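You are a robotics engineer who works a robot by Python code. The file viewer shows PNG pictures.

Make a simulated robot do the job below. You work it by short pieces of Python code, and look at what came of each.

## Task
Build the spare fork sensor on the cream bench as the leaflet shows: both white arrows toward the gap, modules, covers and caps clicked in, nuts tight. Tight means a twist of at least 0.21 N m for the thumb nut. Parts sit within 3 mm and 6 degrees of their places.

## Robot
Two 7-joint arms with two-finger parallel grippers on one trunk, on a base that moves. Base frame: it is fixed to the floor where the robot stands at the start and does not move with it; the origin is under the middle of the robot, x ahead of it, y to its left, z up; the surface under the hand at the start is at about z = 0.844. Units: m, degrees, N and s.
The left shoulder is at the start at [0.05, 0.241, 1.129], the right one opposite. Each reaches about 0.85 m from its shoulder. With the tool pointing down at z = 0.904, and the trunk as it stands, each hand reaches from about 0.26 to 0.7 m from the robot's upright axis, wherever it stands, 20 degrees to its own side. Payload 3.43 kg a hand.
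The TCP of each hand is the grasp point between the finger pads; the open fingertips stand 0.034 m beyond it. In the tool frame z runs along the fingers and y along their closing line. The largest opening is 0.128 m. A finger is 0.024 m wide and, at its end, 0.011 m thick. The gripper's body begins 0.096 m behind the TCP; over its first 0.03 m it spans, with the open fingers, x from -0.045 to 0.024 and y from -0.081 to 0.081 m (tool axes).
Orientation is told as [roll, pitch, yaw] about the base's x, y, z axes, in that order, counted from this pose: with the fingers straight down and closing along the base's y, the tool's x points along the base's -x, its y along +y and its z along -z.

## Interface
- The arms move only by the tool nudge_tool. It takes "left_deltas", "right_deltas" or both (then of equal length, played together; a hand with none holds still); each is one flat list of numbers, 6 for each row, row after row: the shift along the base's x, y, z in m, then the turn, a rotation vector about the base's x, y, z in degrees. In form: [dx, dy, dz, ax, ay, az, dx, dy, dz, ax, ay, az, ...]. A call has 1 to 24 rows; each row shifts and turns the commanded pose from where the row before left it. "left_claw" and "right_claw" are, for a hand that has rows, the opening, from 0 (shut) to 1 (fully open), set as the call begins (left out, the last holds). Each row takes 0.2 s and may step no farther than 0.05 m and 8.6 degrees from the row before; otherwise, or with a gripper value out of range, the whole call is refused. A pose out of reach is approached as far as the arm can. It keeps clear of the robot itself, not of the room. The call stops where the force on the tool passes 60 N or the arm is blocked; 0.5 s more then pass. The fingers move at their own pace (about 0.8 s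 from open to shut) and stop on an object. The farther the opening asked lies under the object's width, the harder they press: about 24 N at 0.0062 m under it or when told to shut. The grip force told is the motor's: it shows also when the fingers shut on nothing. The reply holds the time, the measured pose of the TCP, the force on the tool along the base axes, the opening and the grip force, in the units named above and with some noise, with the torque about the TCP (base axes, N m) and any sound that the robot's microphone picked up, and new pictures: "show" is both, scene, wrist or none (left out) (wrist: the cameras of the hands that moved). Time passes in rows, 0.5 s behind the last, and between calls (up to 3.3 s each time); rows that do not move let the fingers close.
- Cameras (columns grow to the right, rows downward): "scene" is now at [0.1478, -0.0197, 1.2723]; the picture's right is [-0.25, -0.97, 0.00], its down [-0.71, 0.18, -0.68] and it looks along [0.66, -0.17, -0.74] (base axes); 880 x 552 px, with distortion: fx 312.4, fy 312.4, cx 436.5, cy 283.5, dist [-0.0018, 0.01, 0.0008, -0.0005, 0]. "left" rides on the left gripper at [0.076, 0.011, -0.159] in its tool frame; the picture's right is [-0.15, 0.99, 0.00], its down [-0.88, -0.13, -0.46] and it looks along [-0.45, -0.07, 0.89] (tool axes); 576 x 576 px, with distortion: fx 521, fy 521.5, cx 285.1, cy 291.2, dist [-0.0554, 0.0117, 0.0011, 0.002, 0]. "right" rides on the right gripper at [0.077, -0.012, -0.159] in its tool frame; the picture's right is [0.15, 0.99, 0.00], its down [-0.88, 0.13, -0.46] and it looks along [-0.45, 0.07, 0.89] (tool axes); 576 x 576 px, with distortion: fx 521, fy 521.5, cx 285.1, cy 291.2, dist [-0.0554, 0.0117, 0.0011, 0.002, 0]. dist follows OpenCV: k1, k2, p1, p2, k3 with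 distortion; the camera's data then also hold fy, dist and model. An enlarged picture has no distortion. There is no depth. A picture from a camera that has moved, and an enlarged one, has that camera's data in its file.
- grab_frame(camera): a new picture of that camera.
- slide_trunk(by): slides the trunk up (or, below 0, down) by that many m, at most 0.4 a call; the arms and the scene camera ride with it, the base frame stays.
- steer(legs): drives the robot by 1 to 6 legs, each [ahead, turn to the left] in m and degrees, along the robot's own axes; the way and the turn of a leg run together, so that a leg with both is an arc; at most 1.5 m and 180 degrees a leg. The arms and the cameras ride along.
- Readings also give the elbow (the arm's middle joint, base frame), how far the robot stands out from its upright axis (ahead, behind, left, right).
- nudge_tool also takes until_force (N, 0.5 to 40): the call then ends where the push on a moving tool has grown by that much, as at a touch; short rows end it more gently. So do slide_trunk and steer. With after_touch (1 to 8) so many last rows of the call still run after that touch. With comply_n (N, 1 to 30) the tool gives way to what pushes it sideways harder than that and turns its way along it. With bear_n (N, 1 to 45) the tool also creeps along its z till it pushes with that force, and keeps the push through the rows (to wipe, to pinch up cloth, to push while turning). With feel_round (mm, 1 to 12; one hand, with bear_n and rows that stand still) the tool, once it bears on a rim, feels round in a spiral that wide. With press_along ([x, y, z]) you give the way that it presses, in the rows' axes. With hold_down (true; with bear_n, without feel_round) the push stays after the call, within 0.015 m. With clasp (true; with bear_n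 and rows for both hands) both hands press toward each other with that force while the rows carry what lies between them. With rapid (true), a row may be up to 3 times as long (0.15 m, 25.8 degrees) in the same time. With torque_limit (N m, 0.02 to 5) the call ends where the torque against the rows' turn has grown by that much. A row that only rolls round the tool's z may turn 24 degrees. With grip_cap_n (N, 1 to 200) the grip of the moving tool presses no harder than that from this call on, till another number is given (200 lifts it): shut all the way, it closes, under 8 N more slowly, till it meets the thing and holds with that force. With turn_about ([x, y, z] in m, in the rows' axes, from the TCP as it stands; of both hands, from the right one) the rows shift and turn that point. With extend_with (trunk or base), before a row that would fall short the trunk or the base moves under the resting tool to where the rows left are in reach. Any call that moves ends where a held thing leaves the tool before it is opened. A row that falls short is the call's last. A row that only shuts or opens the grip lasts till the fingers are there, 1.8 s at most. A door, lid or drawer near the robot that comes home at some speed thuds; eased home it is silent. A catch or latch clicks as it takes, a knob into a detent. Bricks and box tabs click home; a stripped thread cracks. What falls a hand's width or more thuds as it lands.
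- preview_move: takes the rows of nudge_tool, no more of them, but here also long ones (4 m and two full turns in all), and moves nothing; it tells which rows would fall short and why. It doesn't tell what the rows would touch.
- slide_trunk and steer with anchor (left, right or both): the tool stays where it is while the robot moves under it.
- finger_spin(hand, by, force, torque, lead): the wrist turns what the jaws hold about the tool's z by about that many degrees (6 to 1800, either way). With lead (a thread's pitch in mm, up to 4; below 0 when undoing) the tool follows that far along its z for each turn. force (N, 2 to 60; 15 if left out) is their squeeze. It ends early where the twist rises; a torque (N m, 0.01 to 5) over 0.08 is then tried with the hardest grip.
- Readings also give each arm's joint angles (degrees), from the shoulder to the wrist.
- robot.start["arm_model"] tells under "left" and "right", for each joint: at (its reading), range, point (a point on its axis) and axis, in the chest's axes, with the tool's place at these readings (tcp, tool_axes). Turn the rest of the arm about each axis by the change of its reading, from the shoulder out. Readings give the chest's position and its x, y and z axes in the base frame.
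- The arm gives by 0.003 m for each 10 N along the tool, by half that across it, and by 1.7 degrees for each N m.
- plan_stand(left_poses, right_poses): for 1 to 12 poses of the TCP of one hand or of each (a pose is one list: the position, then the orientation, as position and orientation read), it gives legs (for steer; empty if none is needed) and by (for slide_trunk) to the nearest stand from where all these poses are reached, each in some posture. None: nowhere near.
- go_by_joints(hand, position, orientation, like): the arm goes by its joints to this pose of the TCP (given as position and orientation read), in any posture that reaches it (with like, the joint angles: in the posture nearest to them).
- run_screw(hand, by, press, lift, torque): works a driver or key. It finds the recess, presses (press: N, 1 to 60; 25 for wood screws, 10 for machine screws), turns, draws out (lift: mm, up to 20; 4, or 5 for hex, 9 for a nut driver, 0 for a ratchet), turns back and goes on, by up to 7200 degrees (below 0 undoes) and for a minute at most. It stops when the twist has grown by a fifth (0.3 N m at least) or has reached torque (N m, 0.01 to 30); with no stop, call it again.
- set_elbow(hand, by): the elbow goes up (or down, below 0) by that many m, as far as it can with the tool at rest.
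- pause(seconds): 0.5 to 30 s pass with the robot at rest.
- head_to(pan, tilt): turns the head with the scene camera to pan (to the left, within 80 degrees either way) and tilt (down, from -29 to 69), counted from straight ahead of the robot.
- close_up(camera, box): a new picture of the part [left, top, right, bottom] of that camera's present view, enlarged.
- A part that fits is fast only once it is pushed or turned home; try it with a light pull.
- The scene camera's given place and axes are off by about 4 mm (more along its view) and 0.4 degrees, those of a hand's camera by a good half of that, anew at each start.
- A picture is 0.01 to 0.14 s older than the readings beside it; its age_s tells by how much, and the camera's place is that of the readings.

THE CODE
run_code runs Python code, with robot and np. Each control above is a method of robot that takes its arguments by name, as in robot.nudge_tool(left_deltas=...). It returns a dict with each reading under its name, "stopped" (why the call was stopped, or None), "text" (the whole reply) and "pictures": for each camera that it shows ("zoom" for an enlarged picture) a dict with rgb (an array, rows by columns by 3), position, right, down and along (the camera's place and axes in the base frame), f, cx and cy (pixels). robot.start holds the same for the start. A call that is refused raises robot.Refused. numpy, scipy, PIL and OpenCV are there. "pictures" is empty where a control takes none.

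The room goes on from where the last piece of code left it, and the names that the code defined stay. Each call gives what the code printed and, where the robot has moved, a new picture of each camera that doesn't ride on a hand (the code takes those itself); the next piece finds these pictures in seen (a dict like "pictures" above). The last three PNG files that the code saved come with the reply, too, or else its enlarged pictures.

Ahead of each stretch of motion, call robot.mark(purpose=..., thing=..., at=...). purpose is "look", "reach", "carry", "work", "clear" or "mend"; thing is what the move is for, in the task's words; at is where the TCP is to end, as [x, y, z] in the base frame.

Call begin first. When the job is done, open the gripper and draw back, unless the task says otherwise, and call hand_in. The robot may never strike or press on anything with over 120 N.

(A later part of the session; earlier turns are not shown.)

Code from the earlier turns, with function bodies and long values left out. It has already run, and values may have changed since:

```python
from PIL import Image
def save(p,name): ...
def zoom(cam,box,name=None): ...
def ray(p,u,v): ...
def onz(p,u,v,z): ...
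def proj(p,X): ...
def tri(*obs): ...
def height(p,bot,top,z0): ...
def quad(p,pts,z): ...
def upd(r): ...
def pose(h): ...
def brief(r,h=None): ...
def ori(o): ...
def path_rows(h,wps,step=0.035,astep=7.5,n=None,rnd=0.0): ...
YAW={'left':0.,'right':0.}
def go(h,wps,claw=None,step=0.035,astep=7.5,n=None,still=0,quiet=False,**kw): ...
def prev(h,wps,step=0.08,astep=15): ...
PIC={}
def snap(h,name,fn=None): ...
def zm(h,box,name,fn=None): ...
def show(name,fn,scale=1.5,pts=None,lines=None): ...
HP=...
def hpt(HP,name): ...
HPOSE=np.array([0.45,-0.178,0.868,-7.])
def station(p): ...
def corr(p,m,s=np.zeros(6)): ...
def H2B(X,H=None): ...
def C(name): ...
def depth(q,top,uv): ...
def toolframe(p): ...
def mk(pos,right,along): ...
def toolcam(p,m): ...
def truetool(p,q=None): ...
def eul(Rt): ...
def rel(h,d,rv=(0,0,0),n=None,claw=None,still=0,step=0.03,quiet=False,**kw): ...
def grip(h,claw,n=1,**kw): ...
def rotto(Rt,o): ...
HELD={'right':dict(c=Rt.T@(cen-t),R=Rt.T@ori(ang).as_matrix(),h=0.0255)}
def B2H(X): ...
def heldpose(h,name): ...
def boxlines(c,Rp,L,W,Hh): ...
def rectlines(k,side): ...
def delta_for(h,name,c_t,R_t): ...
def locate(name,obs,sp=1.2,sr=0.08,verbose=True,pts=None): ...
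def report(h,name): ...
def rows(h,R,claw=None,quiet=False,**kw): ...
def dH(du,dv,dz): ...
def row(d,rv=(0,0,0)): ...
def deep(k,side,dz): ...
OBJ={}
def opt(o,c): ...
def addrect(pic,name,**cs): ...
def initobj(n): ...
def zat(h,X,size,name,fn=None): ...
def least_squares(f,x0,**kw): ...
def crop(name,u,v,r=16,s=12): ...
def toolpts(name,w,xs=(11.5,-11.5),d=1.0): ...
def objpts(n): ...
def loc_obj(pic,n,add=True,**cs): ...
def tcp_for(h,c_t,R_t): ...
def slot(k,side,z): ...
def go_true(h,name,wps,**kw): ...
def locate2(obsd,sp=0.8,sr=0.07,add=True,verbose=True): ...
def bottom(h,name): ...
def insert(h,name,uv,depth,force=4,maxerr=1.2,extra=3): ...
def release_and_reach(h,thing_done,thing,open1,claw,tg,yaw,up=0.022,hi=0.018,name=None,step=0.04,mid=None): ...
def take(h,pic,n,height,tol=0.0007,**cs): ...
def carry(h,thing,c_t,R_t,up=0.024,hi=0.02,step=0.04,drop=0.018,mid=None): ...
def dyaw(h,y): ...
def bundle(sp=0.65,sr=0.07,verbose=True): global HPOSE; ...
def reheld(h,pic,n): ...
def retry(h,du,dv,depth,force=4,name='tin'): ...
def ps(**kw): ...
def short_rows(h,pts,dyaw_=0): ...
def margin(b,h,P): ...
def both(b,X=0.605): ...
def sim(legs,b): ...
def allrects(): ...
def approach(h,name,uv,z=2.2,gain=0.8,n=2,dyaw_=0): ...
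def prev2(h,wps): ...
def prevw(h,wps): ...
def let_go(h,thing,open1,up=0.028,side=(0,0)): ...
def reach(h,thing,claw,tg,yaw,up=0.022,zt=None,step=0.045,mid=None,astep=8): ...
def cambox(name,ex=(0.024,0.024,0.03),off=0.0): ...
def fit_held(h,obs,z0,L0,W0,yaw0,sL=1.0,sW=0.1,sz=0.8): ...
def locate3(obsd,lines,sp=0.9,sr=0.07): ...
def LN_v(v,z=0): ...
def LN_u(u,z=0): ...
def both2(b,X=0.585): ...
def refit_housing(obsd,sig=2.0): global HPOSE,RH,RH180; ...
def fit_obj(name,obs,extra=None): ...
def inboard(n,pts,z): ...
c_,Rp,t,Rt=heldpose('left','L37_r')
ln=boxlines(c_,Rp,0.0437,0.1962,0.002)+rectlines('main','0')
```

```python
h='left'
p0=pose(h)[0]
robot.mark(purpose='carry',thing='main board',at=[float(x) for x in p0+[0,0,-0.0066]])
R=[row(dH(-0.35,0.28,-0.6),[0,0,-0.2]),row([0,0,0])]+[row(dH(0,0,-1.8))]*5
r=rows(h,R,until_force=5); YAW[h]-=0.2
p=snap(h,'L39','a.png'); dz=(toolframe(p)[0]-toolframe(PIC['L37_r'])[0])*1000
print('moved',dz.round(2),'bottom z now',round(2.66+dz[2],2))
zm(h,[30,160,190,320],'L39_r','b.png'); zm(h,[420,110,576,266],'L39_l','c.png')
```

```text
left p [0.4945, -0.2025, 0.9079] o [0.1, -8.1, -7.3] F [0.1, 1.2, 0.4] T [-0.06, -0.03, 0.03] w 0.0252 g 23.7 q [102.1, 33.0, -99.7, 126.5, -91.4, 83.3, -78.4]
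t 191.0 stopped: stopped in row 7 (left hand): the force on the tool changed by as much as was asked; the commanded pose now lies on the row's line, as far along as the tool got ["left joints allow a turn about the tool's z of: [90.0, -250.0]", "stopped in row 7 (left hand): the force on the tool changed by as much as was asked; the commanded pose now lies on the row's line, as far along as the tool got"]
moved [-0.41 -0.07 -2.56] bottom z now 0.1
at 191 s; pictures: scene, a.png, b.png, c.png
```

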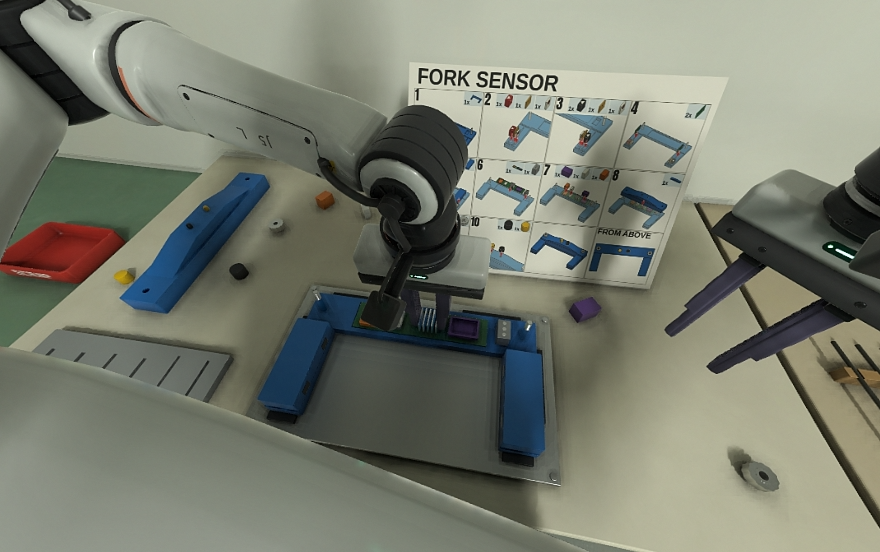

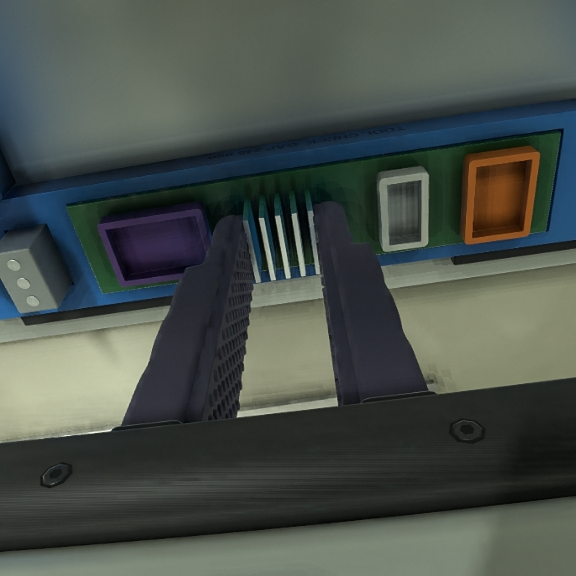

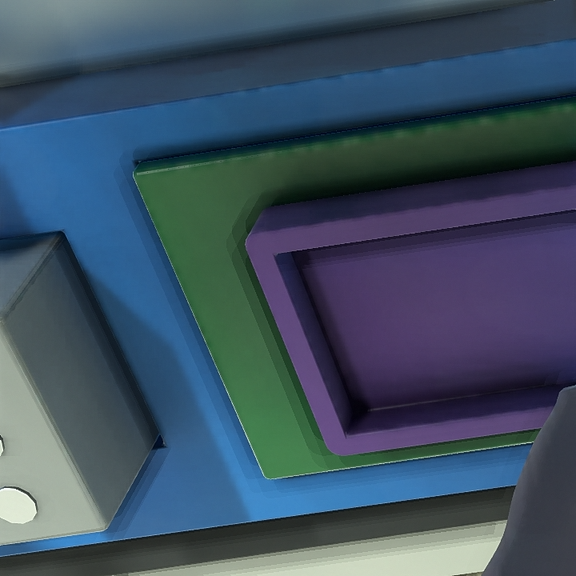

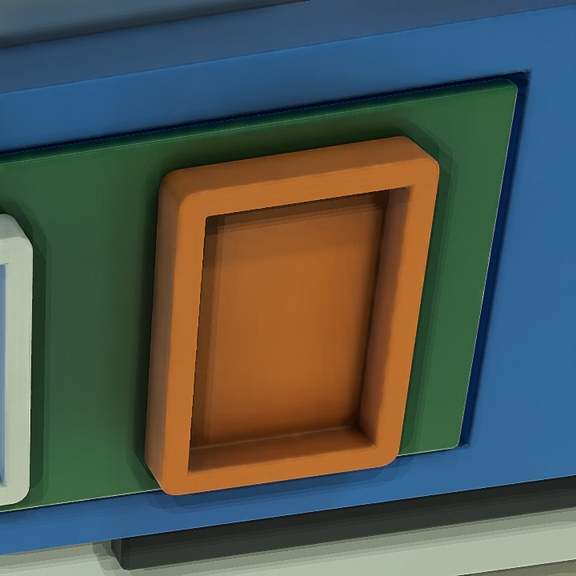

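```python
zm(h,[40,175,136,271],'L39_fr','a.png'); zm(h,[480,105,576,201],'L39_fl','b.png'); zm(h,[480,180,576,276],'L39_bl','c.png')
print(HP['main'])
for n,k in (('L39_fr','main.0.fr'),('L39_fl','main.0.fl'),('L39_bl','main.0.bl')):
    print(n,proj(C(n),H2B(hpt(HP,k))))
```

```text
[ 57.7011   0.1495  44.8173 197.3549]
L39_fr [[175.8088 158.6906]]
L39_fl [[503.117 119.962]]
L39_bl [[409.9516 279.8011]]
at 191 s; pictures: a.png, b.png, c.png
```

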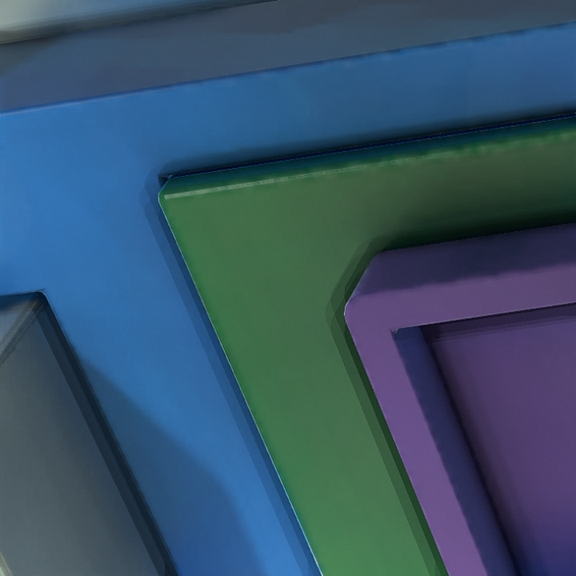

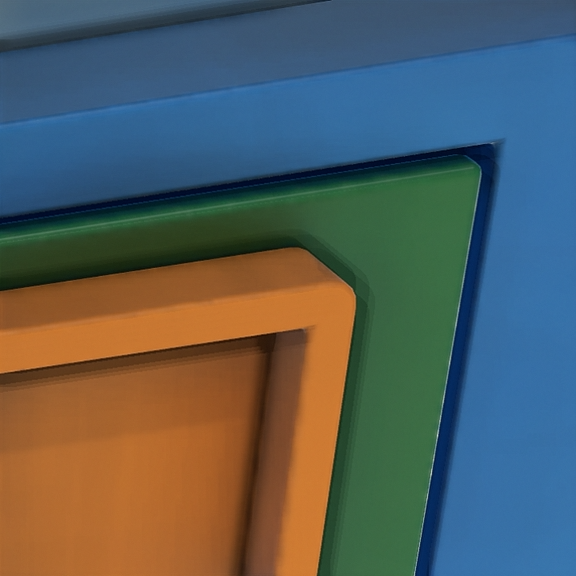

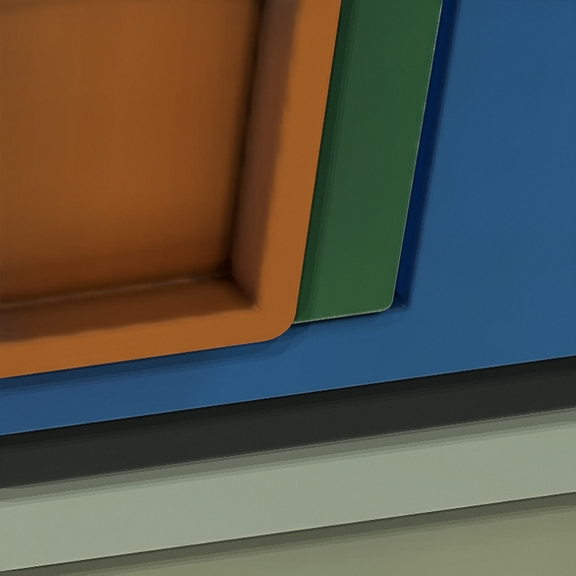

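```python
locate2({'L39_fr':{'main.0.fr':(160,177)},'L39_fl':{'main.0.fl':(497,143)},'L39_bl':{'main.0.bl':(408,306)}},add=False)
report('left','L39_fr')
for z in (1.5,2.0,2.5):
    print(z,[(B2H(onz(C(n),*uv,HPOSE[2]+z/1000))*1000).round(2) for n,uv in (('L39_fr',(157,196)),('L39_fl',(482,163)),('L39_bl',(392,309)))])
print([(hpt(HP,k)*1000).round(2) for k in ('main.0.fr','main.0.fl','main.0.bl')])
```

```text
station [ 0.02  1.09 -1.32 -0.06  0.19  0.08] res px [-0.   0.5  1.9  0.6 -2.2 -1.8]
tool [ 0.4938 -0.2016  0.9077] [ 0.06 -7.76 -7.25] | bottom in H [57.97 -0.18 -0.89] rot in H [-0.04  0.11 -0.2 ]
1.5 [array([ 35.98, -98.52,   1.5 ]), array([35.82, 97.16,  1.5 ]), array([79.4, 97.1,  1.5])]
2.0 [array([ 35.77, -98.26,   2.  ]), array([35.61, 96.9 ,  2.  ]), array([79.08, 96.84,  2.  ])]
2.5 [array([ 35.57, -98.01,   2.5 ]), array([35.41, 96.64,  2.5 ]), array([78.76, 96.59,  2.5 ])]
[array([ 35.29, -98.53,   0.  ]), array([35.29, 98.83,  0.  ]), array([80.11, 98.83,  0.  ])]
at 191 s; pictures: none, as the robot has not moved
```

```python
robot.mark(purpose='carry',thing='main board',at=[float(x) for x in pose(h)[0]+[0,0,-0.004]])
retry(h,0.3,0.9,3.5,force=5)
zm(h,[40,175,136,271],'L40_fr','a.png'); zm(h,[480,105,576,201],'L40_fl','b.png'); zm(h,[480,180,576,276],'L40_bl','c.png')
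```

```text
left p [0.4961, -0.2001, 0.9034] o [0.7, -8.0, -7.4] F [0.0, -1.2, 0.1] T [0.03, 0.0, 0.01] w 0.0252 g 24.0 q [101.8, 32.8, -100.1, 126.4, -91.9, 83.3, -78.3]
t 193.1 stopped: stopped in row 6 (left hand): the force on the tool changed by as much as was asked; the commanded pose now lies on the row's line, as far along as the tool got ["left joints allow a turn about the tool's z of: [90.0, -250.0]", "stopped in row 6 (left hand): the force on the tool changed by as much as was asked; the commanded pose now lies on the row's line, as far along as the tool got"]
moved [ 0.51  1.61 -5.24]
at 193 s; pictures: scene, a.png, b.png, c.png
```

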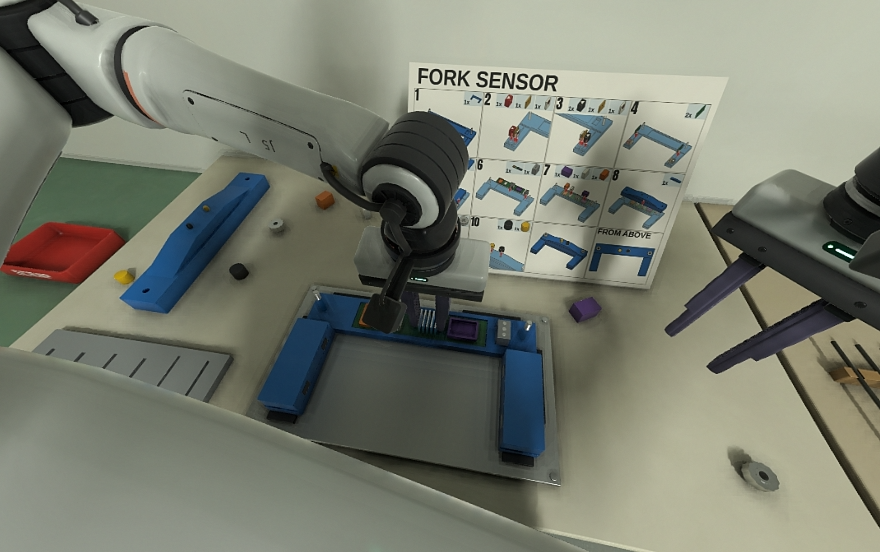

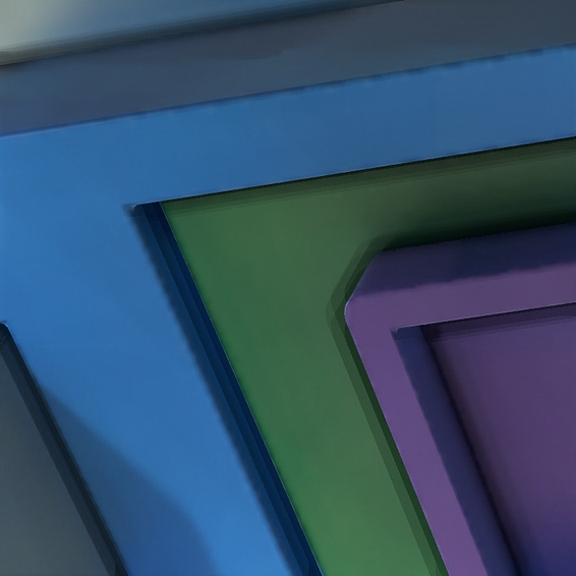

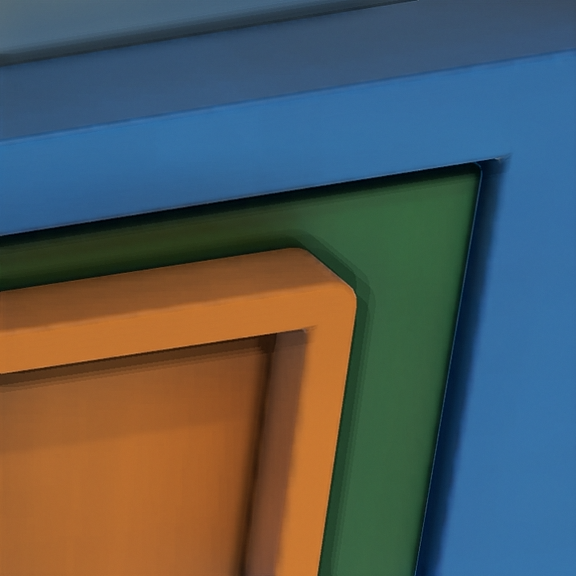

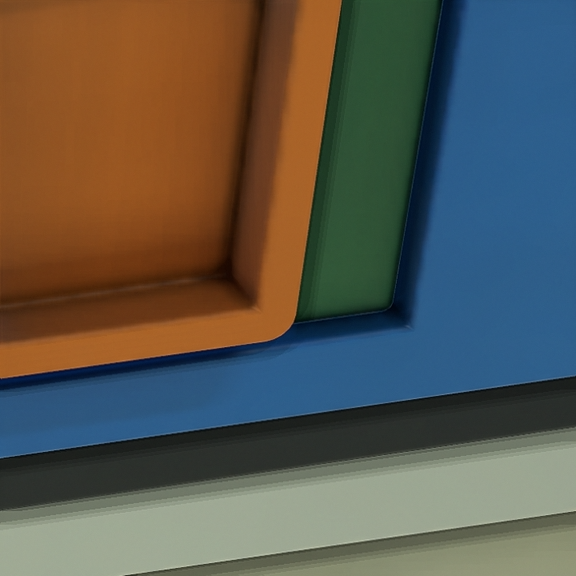

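```python
locate2({'L40_fr':{'main.0.fr':(127,206)},'L40_fl':{'main.0.fl':(507,156)},'L40_bl':{'main.0.bl':(411,329)}},add=False)
report('left','L40_fr')
print(prevw('left',[([0.496,-0.2,0.95],None),([0.56,-0.08,0.96],10),([0.7638,-0.0598,0.93],25.8),([0.7638,-0.0598,0.885],25.8)]))
print(prevw('left',[([0.496,-0.2,0.95],None),([0.56,-0.08,0.96],-15),([0.7926,0.031,0.93],-32.9),([0.7926,0.031,0.885],-32.9)]))
show(C('L25_w'),'a.png',1.2); show(C('L33_org'),'b.png',1.2); show(C('R32_p'),'c.png',1.2)
```

```text
station [-0.65  0.08  0.04 -0.01  0.08 -0.06] res px [-0.3 -0.1  0.1  3.3  0.2 -4.9]
tool [ 0.4938 -0.2011  0.904 ] [ 0.5  -7.88 -7.28] | bottom in H [58.07  0.68 -4.51] rot in H [ 0.39 -0.   -0.17]
every row is in reach
left hand would fall short: row 3, 4 (row 3: joint 7 at its end (1 is at the shoulder); short by 0.043 m and 3.0 degrees; another posture of the arm reaches the last pose; with extend_with the robot looks for a place from which the rows are in reach)
at 193 s; pictures: scene, a.png, b.png, c.png
```

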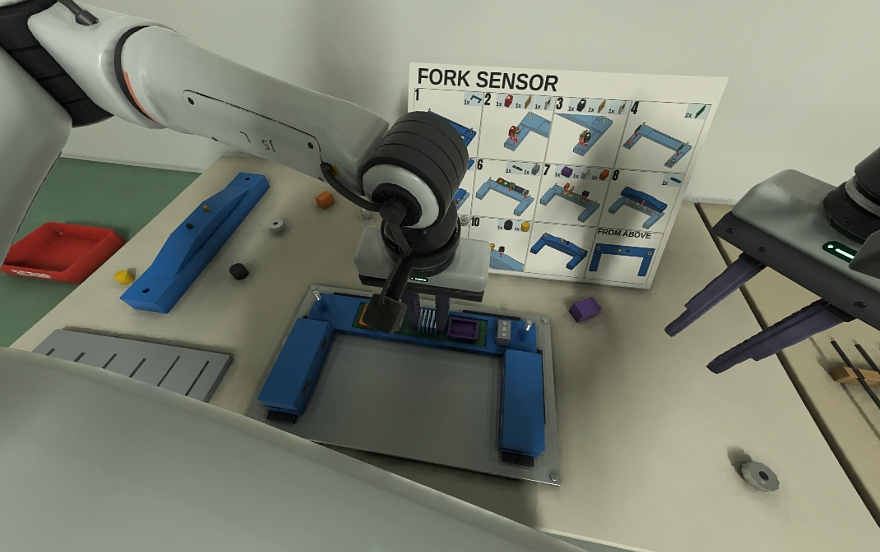

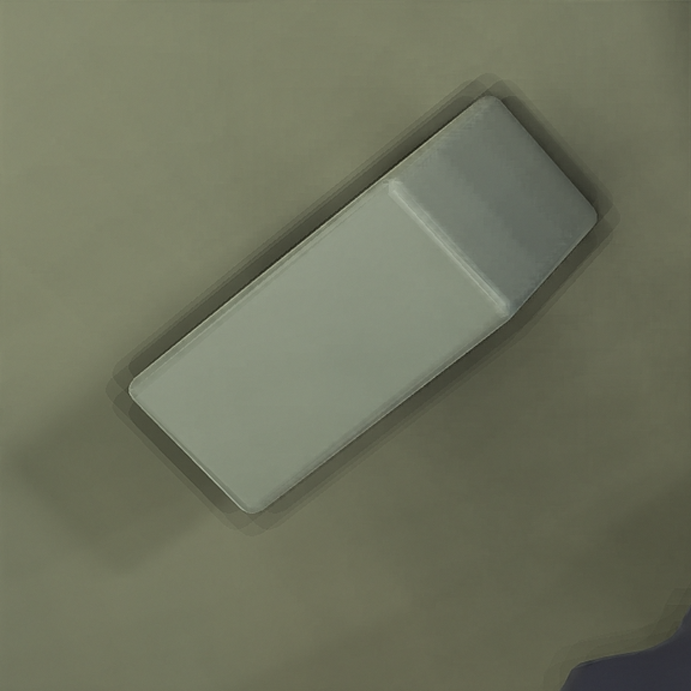

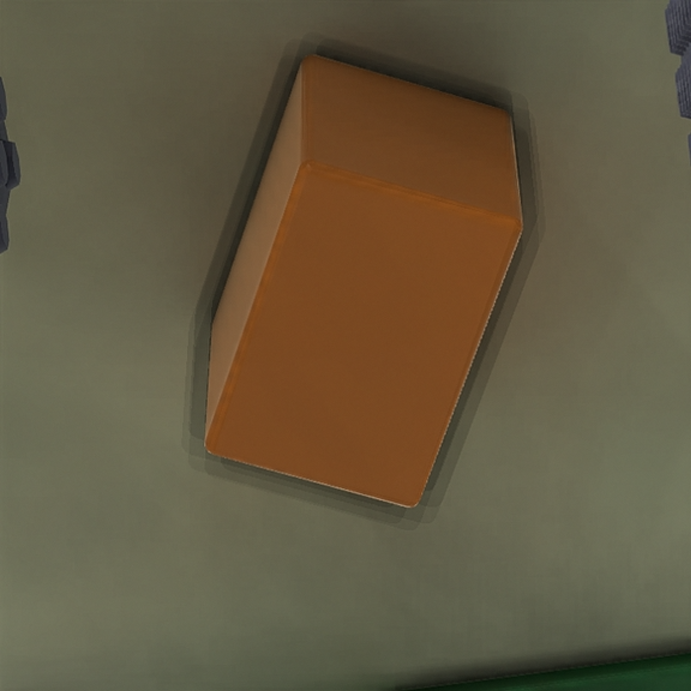

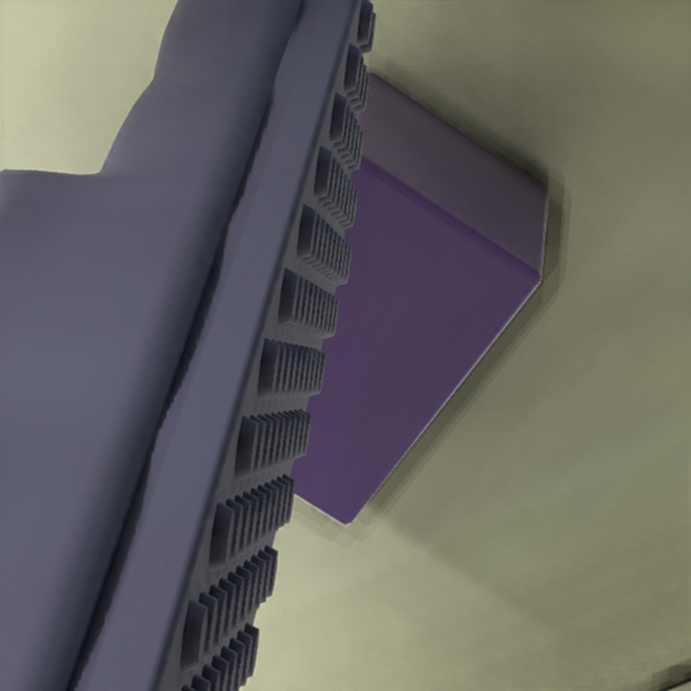

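```python
for n,(u,v,L,W) in dict(sk_org=(57.97,74.9,31.3,21.5),sk_wht=(58.2,36.9,27.6,13.6),sk_pur=(58.2,-63.6,25.6,37.7)).items():
    OBJ[n]=np.r_[H2B(np.array([u,v,4.7])/1000)*1000,HPOSE[3]-0.17,L,W]
print([n for n in PIC if n[:3] in('L25','L24','L26','L33','L32','L34') or n[0]=='S'])
show(C('L39'),'a.png',1.5)
for n,fn in (('L25','b.png'),('L33','c.png')):
    if n in PIC: show(C(n),fn,1.4,pts=np.array([OBJ['wht'][:3]/1000,[0.630,-0.150,0.844]]))
```

```text
['S_left', 'S_fork', 'S_right', 'S5', 'S6', 'S_tray', 'S_tray2', 'S_back', 'S_cover', 'S11r', 'S11l', 'S12', 'S13', 'S0', 'S14', 'S15', 'S16', 'S17', 'S18', 'S18f', 'SA_board', 'SA_covL', 'SA_nutcap', 'SA_covfront', 'SA_covback', 'SA_purple', 'SB_right', 'SB_left', 'SB_term', 'SB_board', 'SB_covL', 'SB_nutcap', 'SB_covR', 'SB_purple', 'SB_nutR', 'SB_cover', 'SB', 'S19', 'S20', 'S21', 'S22', 'S23', 'S24', 'L24_z', 'S25', 'L24_z_in', 'S26', 'L25', 'S27', 'S28', 'L25_w', 'L26_a', 'L26_b', 'S29', 'S30', 'S31', 'S32', 'S33', 'L32', 'S34', 'S35', 'S36', 'S37', 'S38', 'S39', 'S40', 'S41', 'L32_capK', 'L32_capY', 'L32_nut', 'L32_posts', 'L32_hole', 'L33', 'L33_nut', 'L33_org', 'L33_sink', 'L34', 'L34_z', 'S42', 'S43']
at 193 s; pictures: a.png, b.png, c.png
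```

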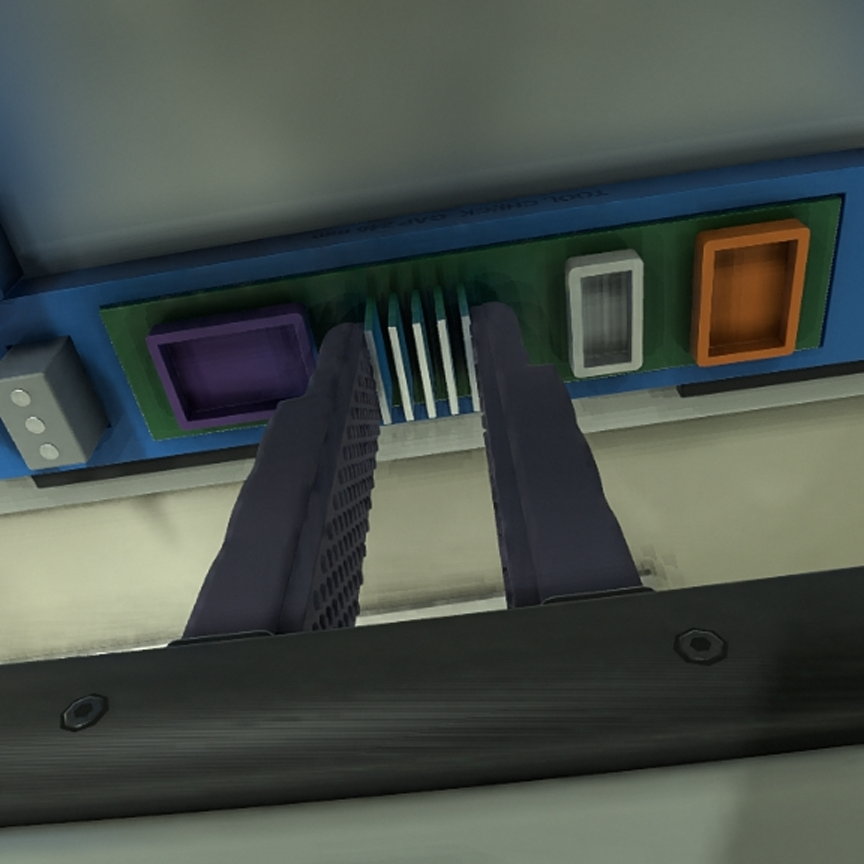

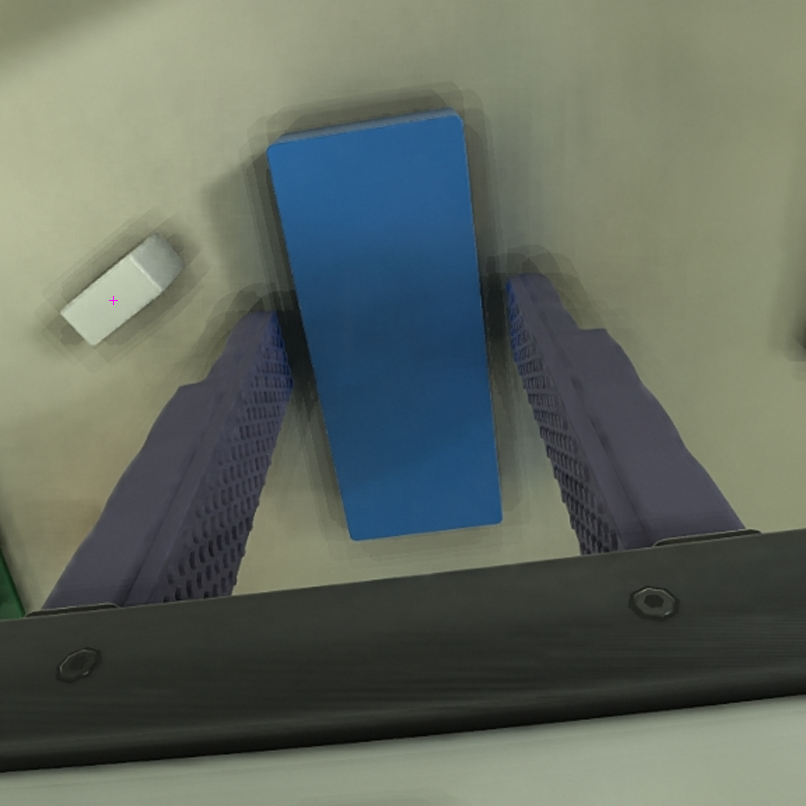

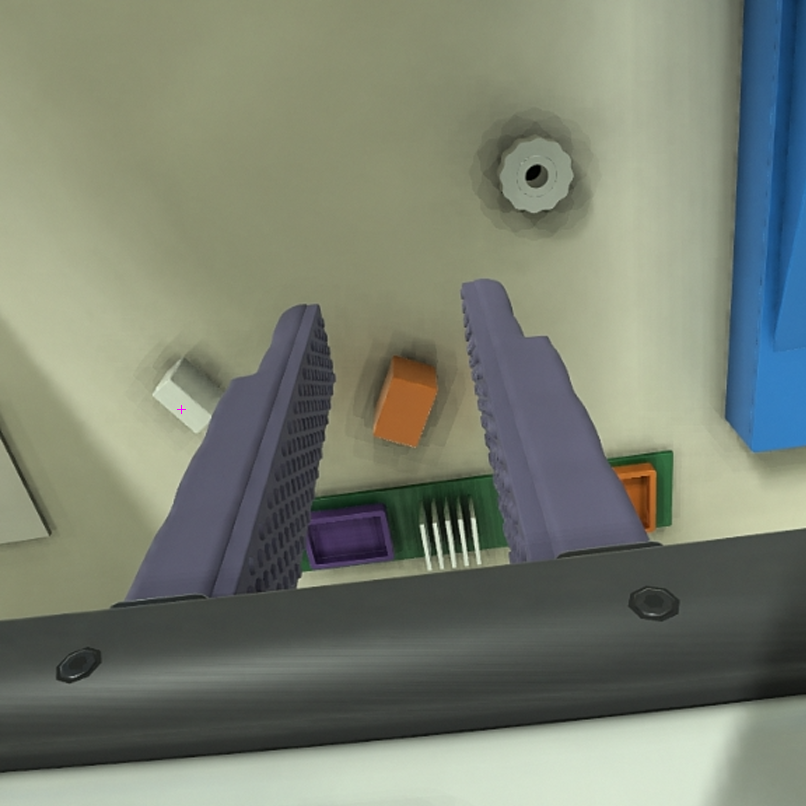

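```python
h='left'
let_go(h,'main board',0.25,up=0.035)
p=snap(h,'L41','b.png')
tg=np.array([0.7638,-0.0598,0.8853])
robot.mark(purpose='reach',thing='white module',at=[float(x) for x in tg])
w=[([0.53,-0.155,0.957],[0,-6,-2]),([0.60,-0.07,0.957],[0,-2,10]),([0.68,-0.035,0.945],20),([0.745,-0.045,0.925],25.8),(tg+[0,0,0.024],25.8),(tg,25.8)]
go_true(h,'L41',w,claw=0.25,step=0.042,still=1)
snap(h,'L42','a.png'); zm(h,[205,150,365,310],'L42_z','c.png')
```

```text
left p [0.7625, -0.0621, 0.8854] o [0.2, 0.1, 25.5] F [-0.3, -0.5, 1.0] T [0.01, -0.04, -0.02] w 0.0322 g 0.1 q [94.5, 39.8, -100.3, 66.8, -83.8, 84.8, -112.3]
t 197.0 stopped: None ["left joints allow a turn about the tool's z of: [60.0, -280.0]"]
at 197 s; pictures: scene, b.png, a.png, c.png
```

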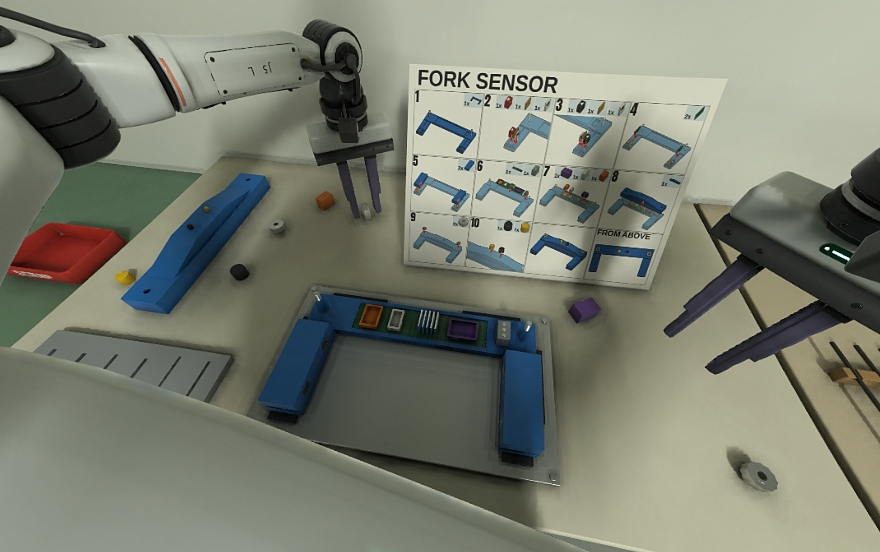

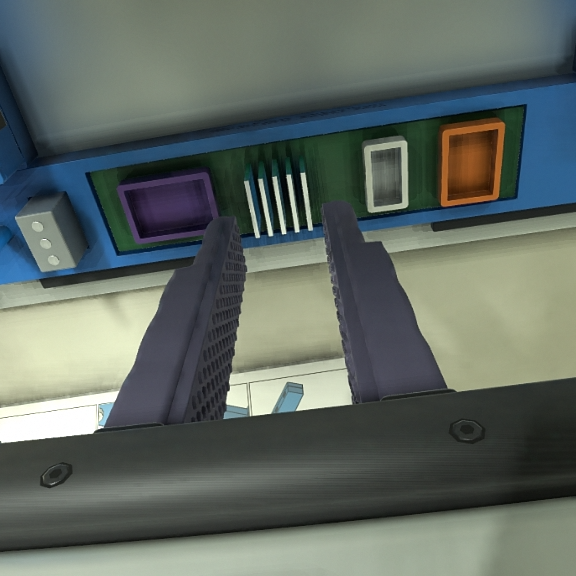

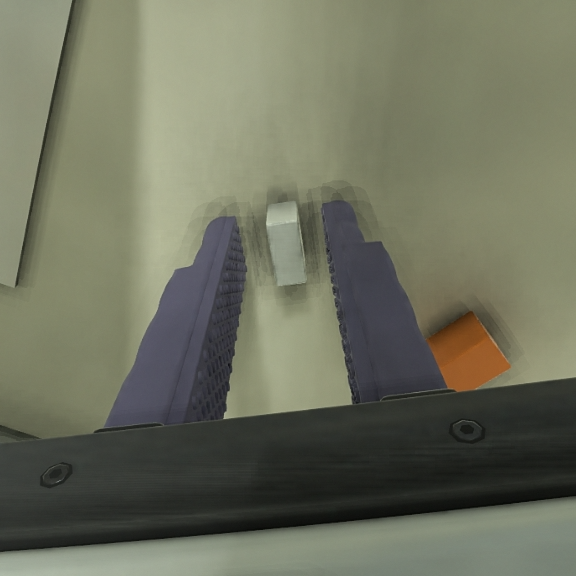

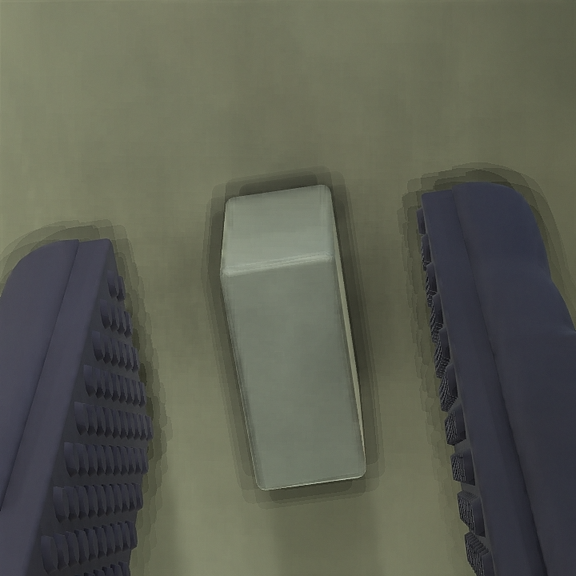

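```python
x,c,Rr=fit_held('left',[('L42_z','fr',(220,272)),('L42_z','fl',(335,257)),('L42_z','br',(258,492)),('L42_z','bl',(367,476))],862.4,26,12,25.8)
zm('left',[400,290,540,430],'L42_org','a.png')
zat('scene',OBJ['pur'][:3]/1000,60,'S44_pur','b.png')
zat('scene',H2B(np.array([0.058,0,0])),140,'S44_board','c.png')
```

```text
rect [763.66 -60.09 862.4   25.62  25.66  12.01] res [-0.   0.6  0.  -0.7  0.2 -0.7 -0.2  0.8] in tool [-3.2   1.03 23.79] tool [ 0.11  0.14 25.65]
at 197 s; pictures: a.png, b.png, c.png
```

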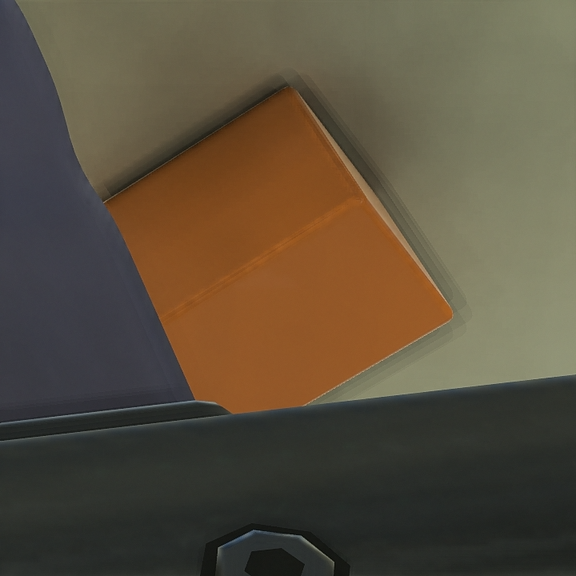

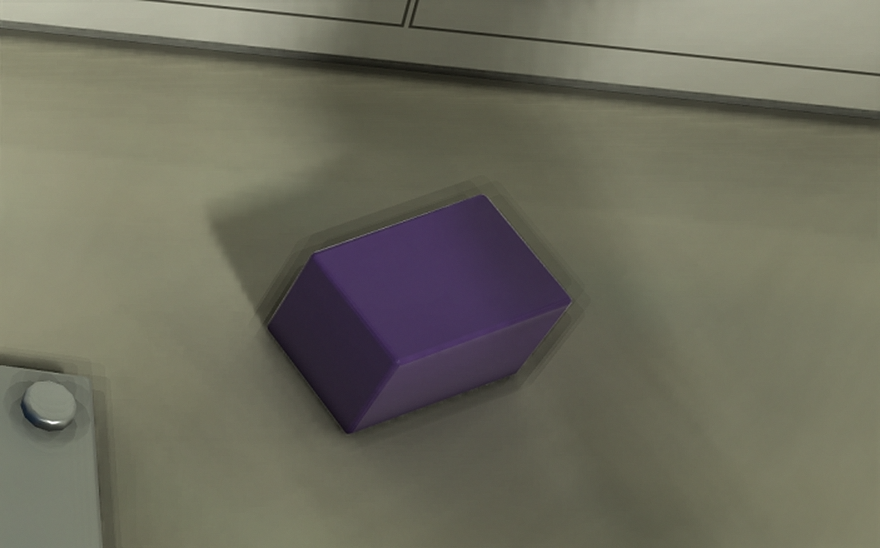

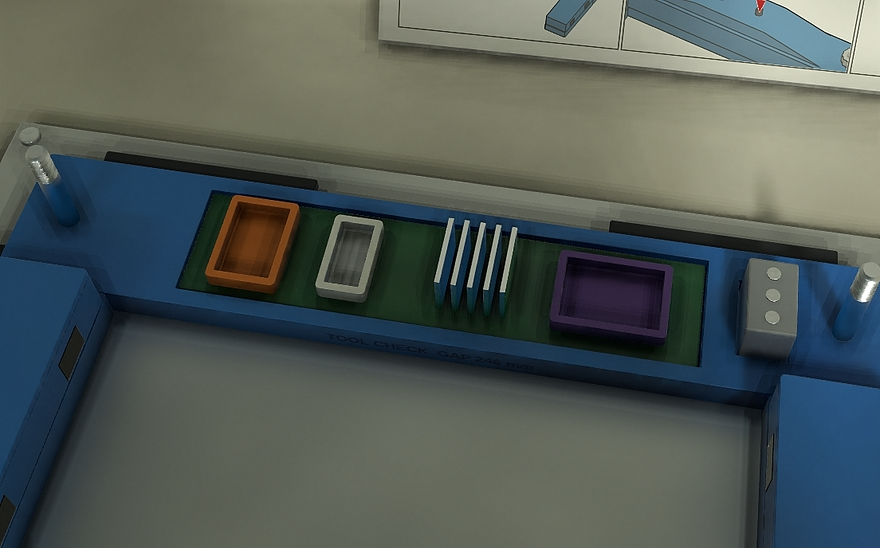

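```python
robot.mark(purpose='reach',thing='white module',at=[float(x) for x in pose('left')[0]])
grip('left',0)
zm('left',[225,170,345,290],'L43_z','b.png')
h='right'
tg=np.array([0.5414,-0.4458,0.886])
snap(h,'_tmp')
robot.mark(purpose='reach',thing='purple module',at=[float(x) for x in tg])
go_true(h,'_tmp',[([0.515,-0.458,0.94],-65),(tg+[0,0,0.024],-66.6),(tg,-66.6)],claw=0.31,step=0.04,still=1)
snap(h,'R44','a.png'); zm(h,[205,150,365,310],'R44_z','c.png')
```

```text
left p [0.7626, -0.062, 0.8855] o [0.1, 0.1, 25.5] F [1.3, 0.2, 0.0] T [-0.02, 0.01, 0.03] w 0.0112 g 24.0 q [94.5, 39.8, -100.3, 66.9, -83.9, 84.8, -112.2]
t 197.7 stopped: None ["left joints allow a turn about the tool's z of: [60.0, -280.0]"]
right p [0.5414, -0.4433, 0.886] o [0.2, -0.4, -66.6] F [0.0, -0.5, 0.0] T [0.0, -0.02, -0.02] w 0.0398 g 0.0 q [105.0, 28.6, -110.9, 97.3, -78.7, 75.2, -64.3]
t 199.3 stopped: None ["right joints allow a turn about the tool's z of: [250.0, -100.0]"]
at 199 s; pictures: scene, b.png, a.png, c.png
```

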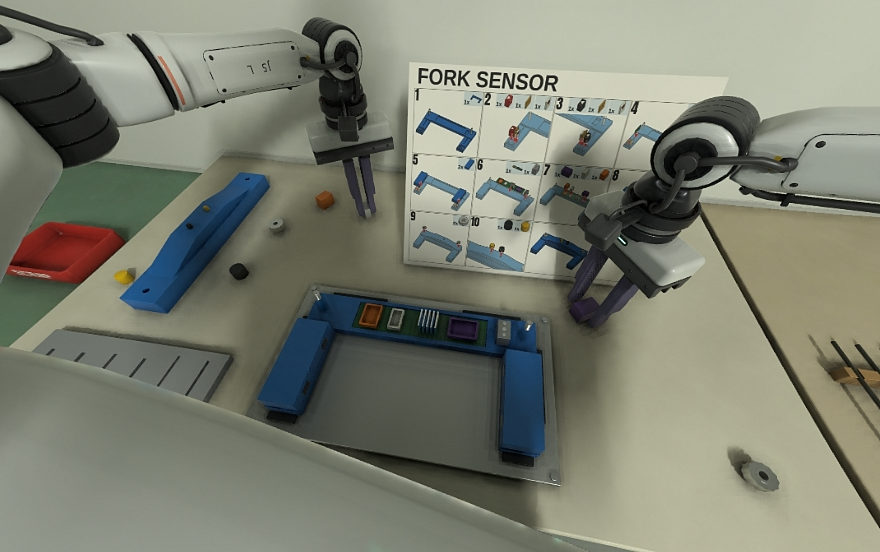

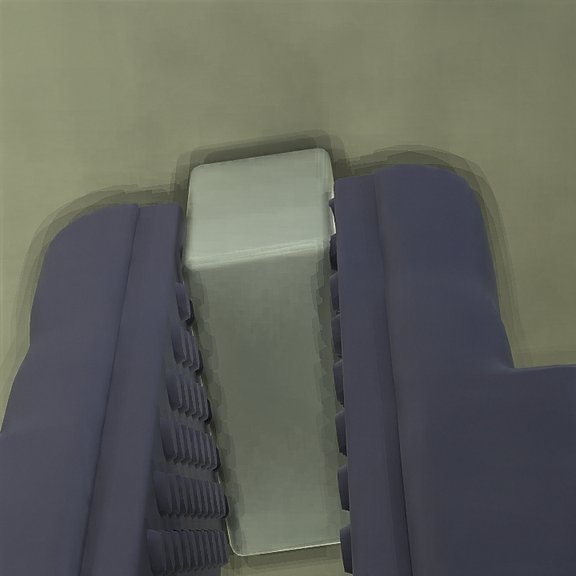

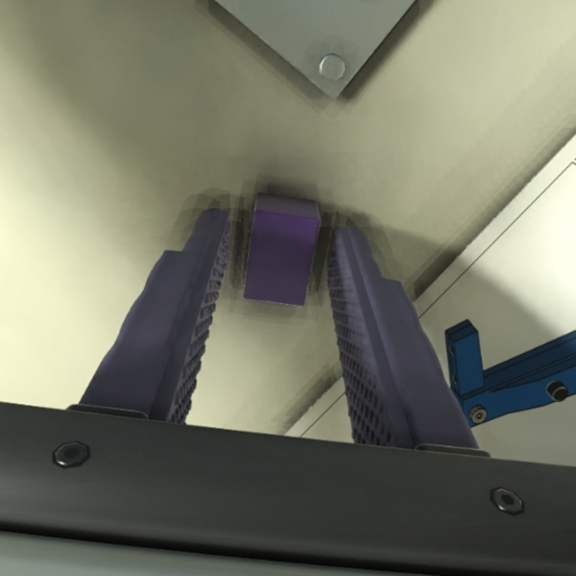

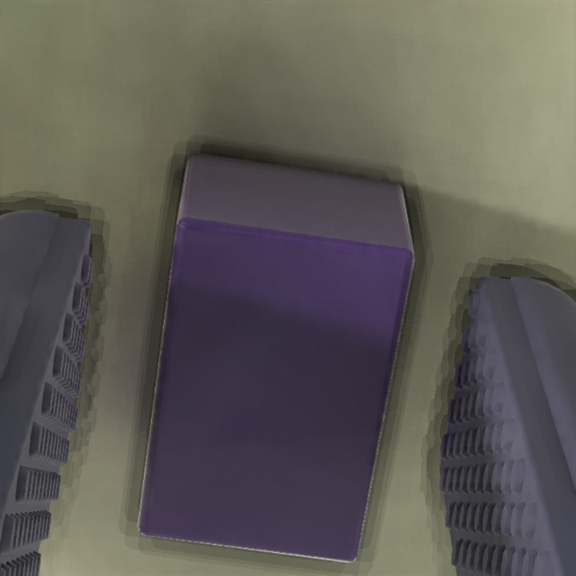

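```python
x,c,Rr=fit_held('right',[('R44_z','fr',(176,218)),('R44_z','fl',(415,250)),('R44_z','br',(138,535)),('R44_z','bl',(357,562))],862.7,36,24,-66.6)
grip('right',0)
zm('right',[205,150,365,310],'R45_z','a.png')
print('white')
xw,cw,Rw=fit_held('left',[('L43_z','fr',(184,269)),('L43_z','fl',(334,247)),('L43_z','br',(232,557))],862.4,25.7,12,25.6,sL=0.2)
HELD['left']=dict(c=cw,R=Rw,h=0.0227)
```

```text
rect [ 541.3  -446.58  862.82  -66.42   36.07   24.01] res [ 0.3 -0.2 -0.6  0.2  0.  -0.1  0.2  0.1] in tool [-1.1   0.23 23.55] tool [  0.24  -0.38 -66.54]
right p [0.5414, -0.4435, 0.886] o [0.3, -0.4, -66.6] F [0.2, 0.8, 1.1] T [-0.01, 0.02, 0.03] w 0.023 g 24.7 q [104.9, 28.7, -110.9, 97.3, -78.7, 75.1, -64.3]
t 200.1 stopped: None ["right joints allow a turn about the tool's z of: [250.0, -100.0]"]
white
rect [764.53 -61.06 861.81  25.29  25.54  11.94] res [-1.3 -1.   1.   0.3  0.3  0.8] in tool [-3.41 -0.26 24.53] tool [ 0.09  0.1  25.65]
at 200 s; pictures: scene, a.png
```

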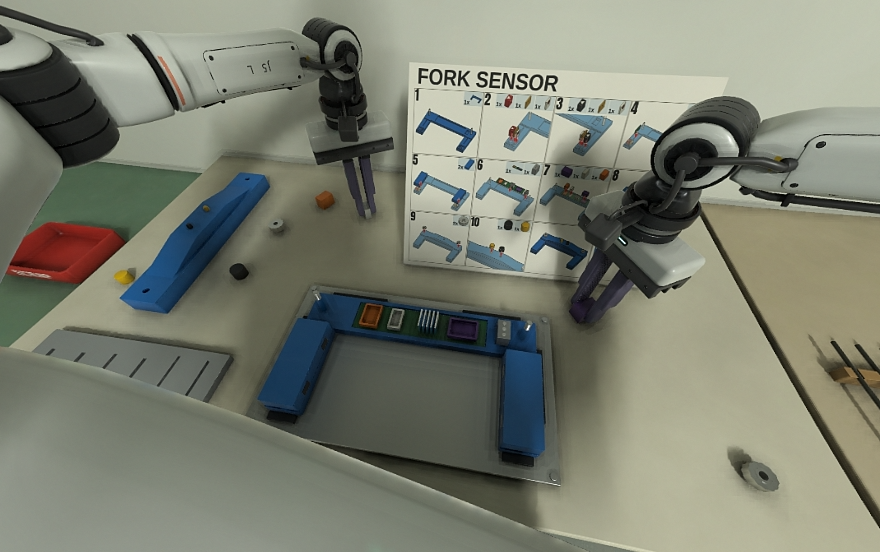

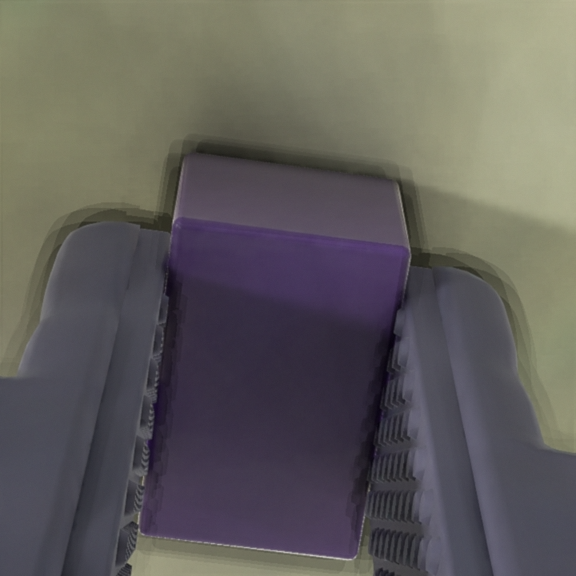

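```python
h='right'
x,c,Rr=fit_held(h,[('R45_z','fr',(172,217)),('R45_z','fl',(411,248)),('R45_z','br',(139,535)),('R45_z','bl',(357,560))],862.7,36,24,-66.6)
print('bottom corners', [height(C('R45_z'),*uv,opt(x,k)) if False else None for k,uv in (('fr',(184,152)),('fl',(400,181)))])
for hh in (0.022,0.023,0.024): print(hh,proj(C('R45_z'),np.array([opt(x,'fr'),opt(x,'fl')])-[0,0,hh]).round(0))
HELD[h]=dict(c=c,R=Rr,h=0.023)
sk=OBJ['sk_pur']; ct=sk[:3]/1000+[0,0,0.023+0.007]; Rt=ori(sk[3]-90).as_matrix()
tg,e=tcp_for(h,ct,Rt); print(tg,e)
snap(h,'_tmp'); p0=pose(h)[0]
robot.mark(purpose='carry',thing='purple module',at=[float(v) for v in tg-[0,0,0.014]])
w=[(p0+[0,0,0.03],None),([0.532,-0.41,0.958],[0,0,-72]),([0.51,-0.32,0.962],[0,0,-88]),(tg+[0.002,-0.012,0.026],list(e)),(tg+[0,0,0.008],list(e)),(tg,list(e))]
go_true(h,'_tmp',w,still=1,step=0.04)
snap(h,'R46','a.png'); zm(h,[205,150,365,310],'R46_z','b.png')
```

```text
rect [ 541.12 -446.82  862.68  -65.8    36.08   24.  ] res [ 0.6  0.6 -0.2 -0.5 -0.8 -0.   0.4  0. ] in tool [-1.06  0.04 23.73] tool [  0.28  -0.39 -66.55]
bottom corners [None, None]
0.022 [[183. 154.]
 [398. 181.]]
0.023 [[183. 151.]
 [398. 178.]]
0.024 [[184. 148.]
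 [397. 176.]]
[ 0.4922 -0.251   0.9199] [  0.2771  -0.3942 -97.8903]
right p [0.4941, -0.2502, 0.9176] o [0.1, 0.1, -97.6] F [-0.3, 0.8, 0.1] T [-0.03, 0.0, 0.01] w 0.023 g 24.1 q [111.5, 2.2, -106.8, 96.8, -69.7, 72.6, -9.8]
t 202.4 stopped: None ["right joints allow a turn about the tool's z of: [200.0, -160.0]"]
at 202 s; pictures: scene, a.png, b.png
```

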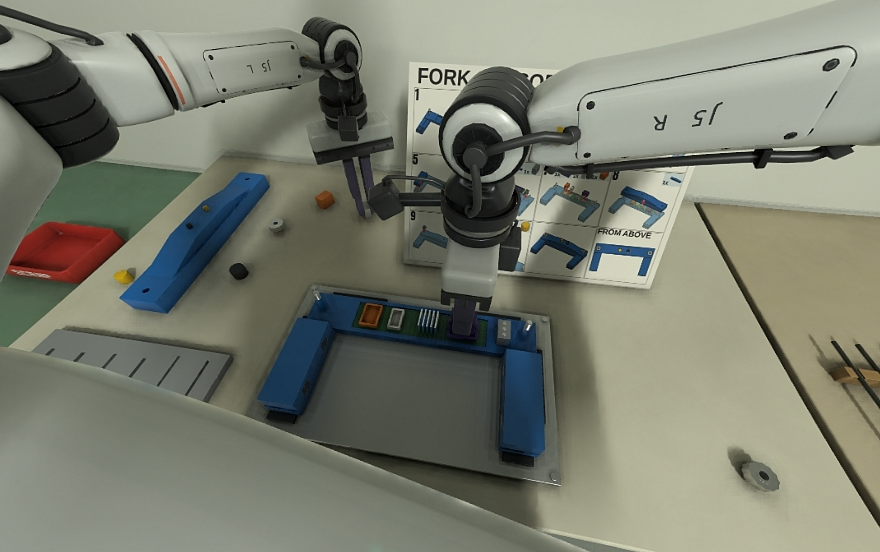

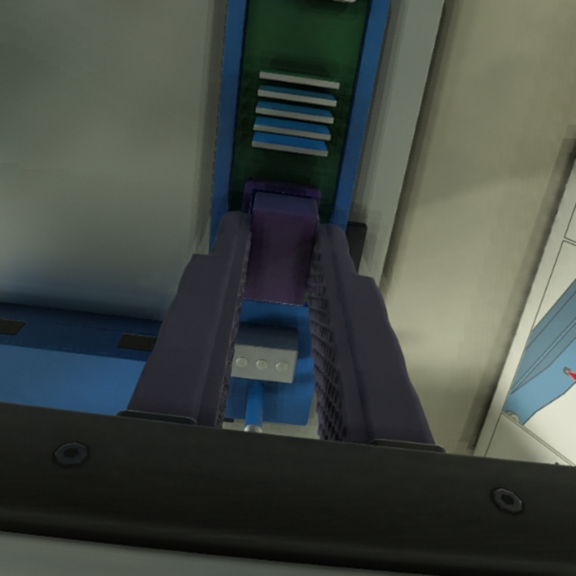

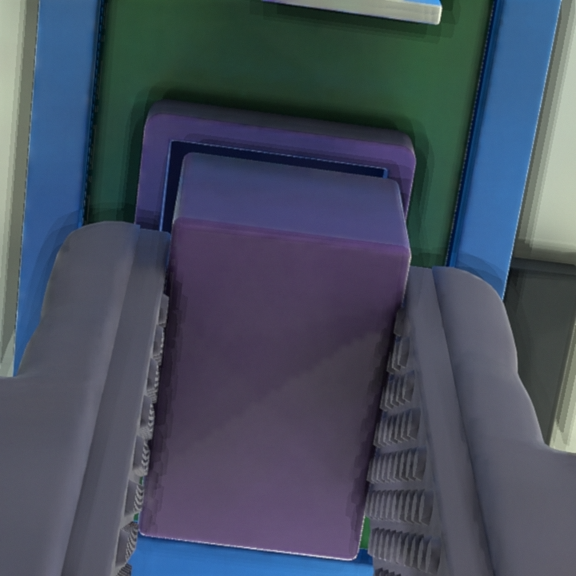

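```python
HELD[h]['h']=0.0226
locate2({'R46_z':{'sk_pur:fl':(171,141),'sk_pur:bl':(386.5,169)}},add=False)
report(h,'R46_z'); print('target',(B2H(OBJ['sk_pur'][:3]/1000)*1000).round(2))
zm(h,[235,165,335,265],'R46_zz','a.png')
show(C('R46'),'b.png',1.6,lines=[(opt(OBJ['sk_pur'],a),opt(OBJ['sk_pur'],b)) for a,b in (('fl','bl'),('fl','fr'),('bl','br'))]+[(H2B(hpt(HP,'main.0.'+a)),H2B(hpt(HP,'main.0.'+b))) for a,b in (('fl','fr'),('bl','br'))])
```

```text
station [ 1.11  3.33  1.79  0.03 -0.03 -0.01] res px [-2.5 -1.   3.7  0.8]
tool [ 0.4938 -0.2496  0.9199] [  0.08   0.04 -97.58] | bottom in H [ 59.42 -61.69  12.02] rot in H [ -0.19   0.44 -89.86]
target [ 58.2 -63.6   4.7]
at 202 s; pictures: a.png, b.png
```

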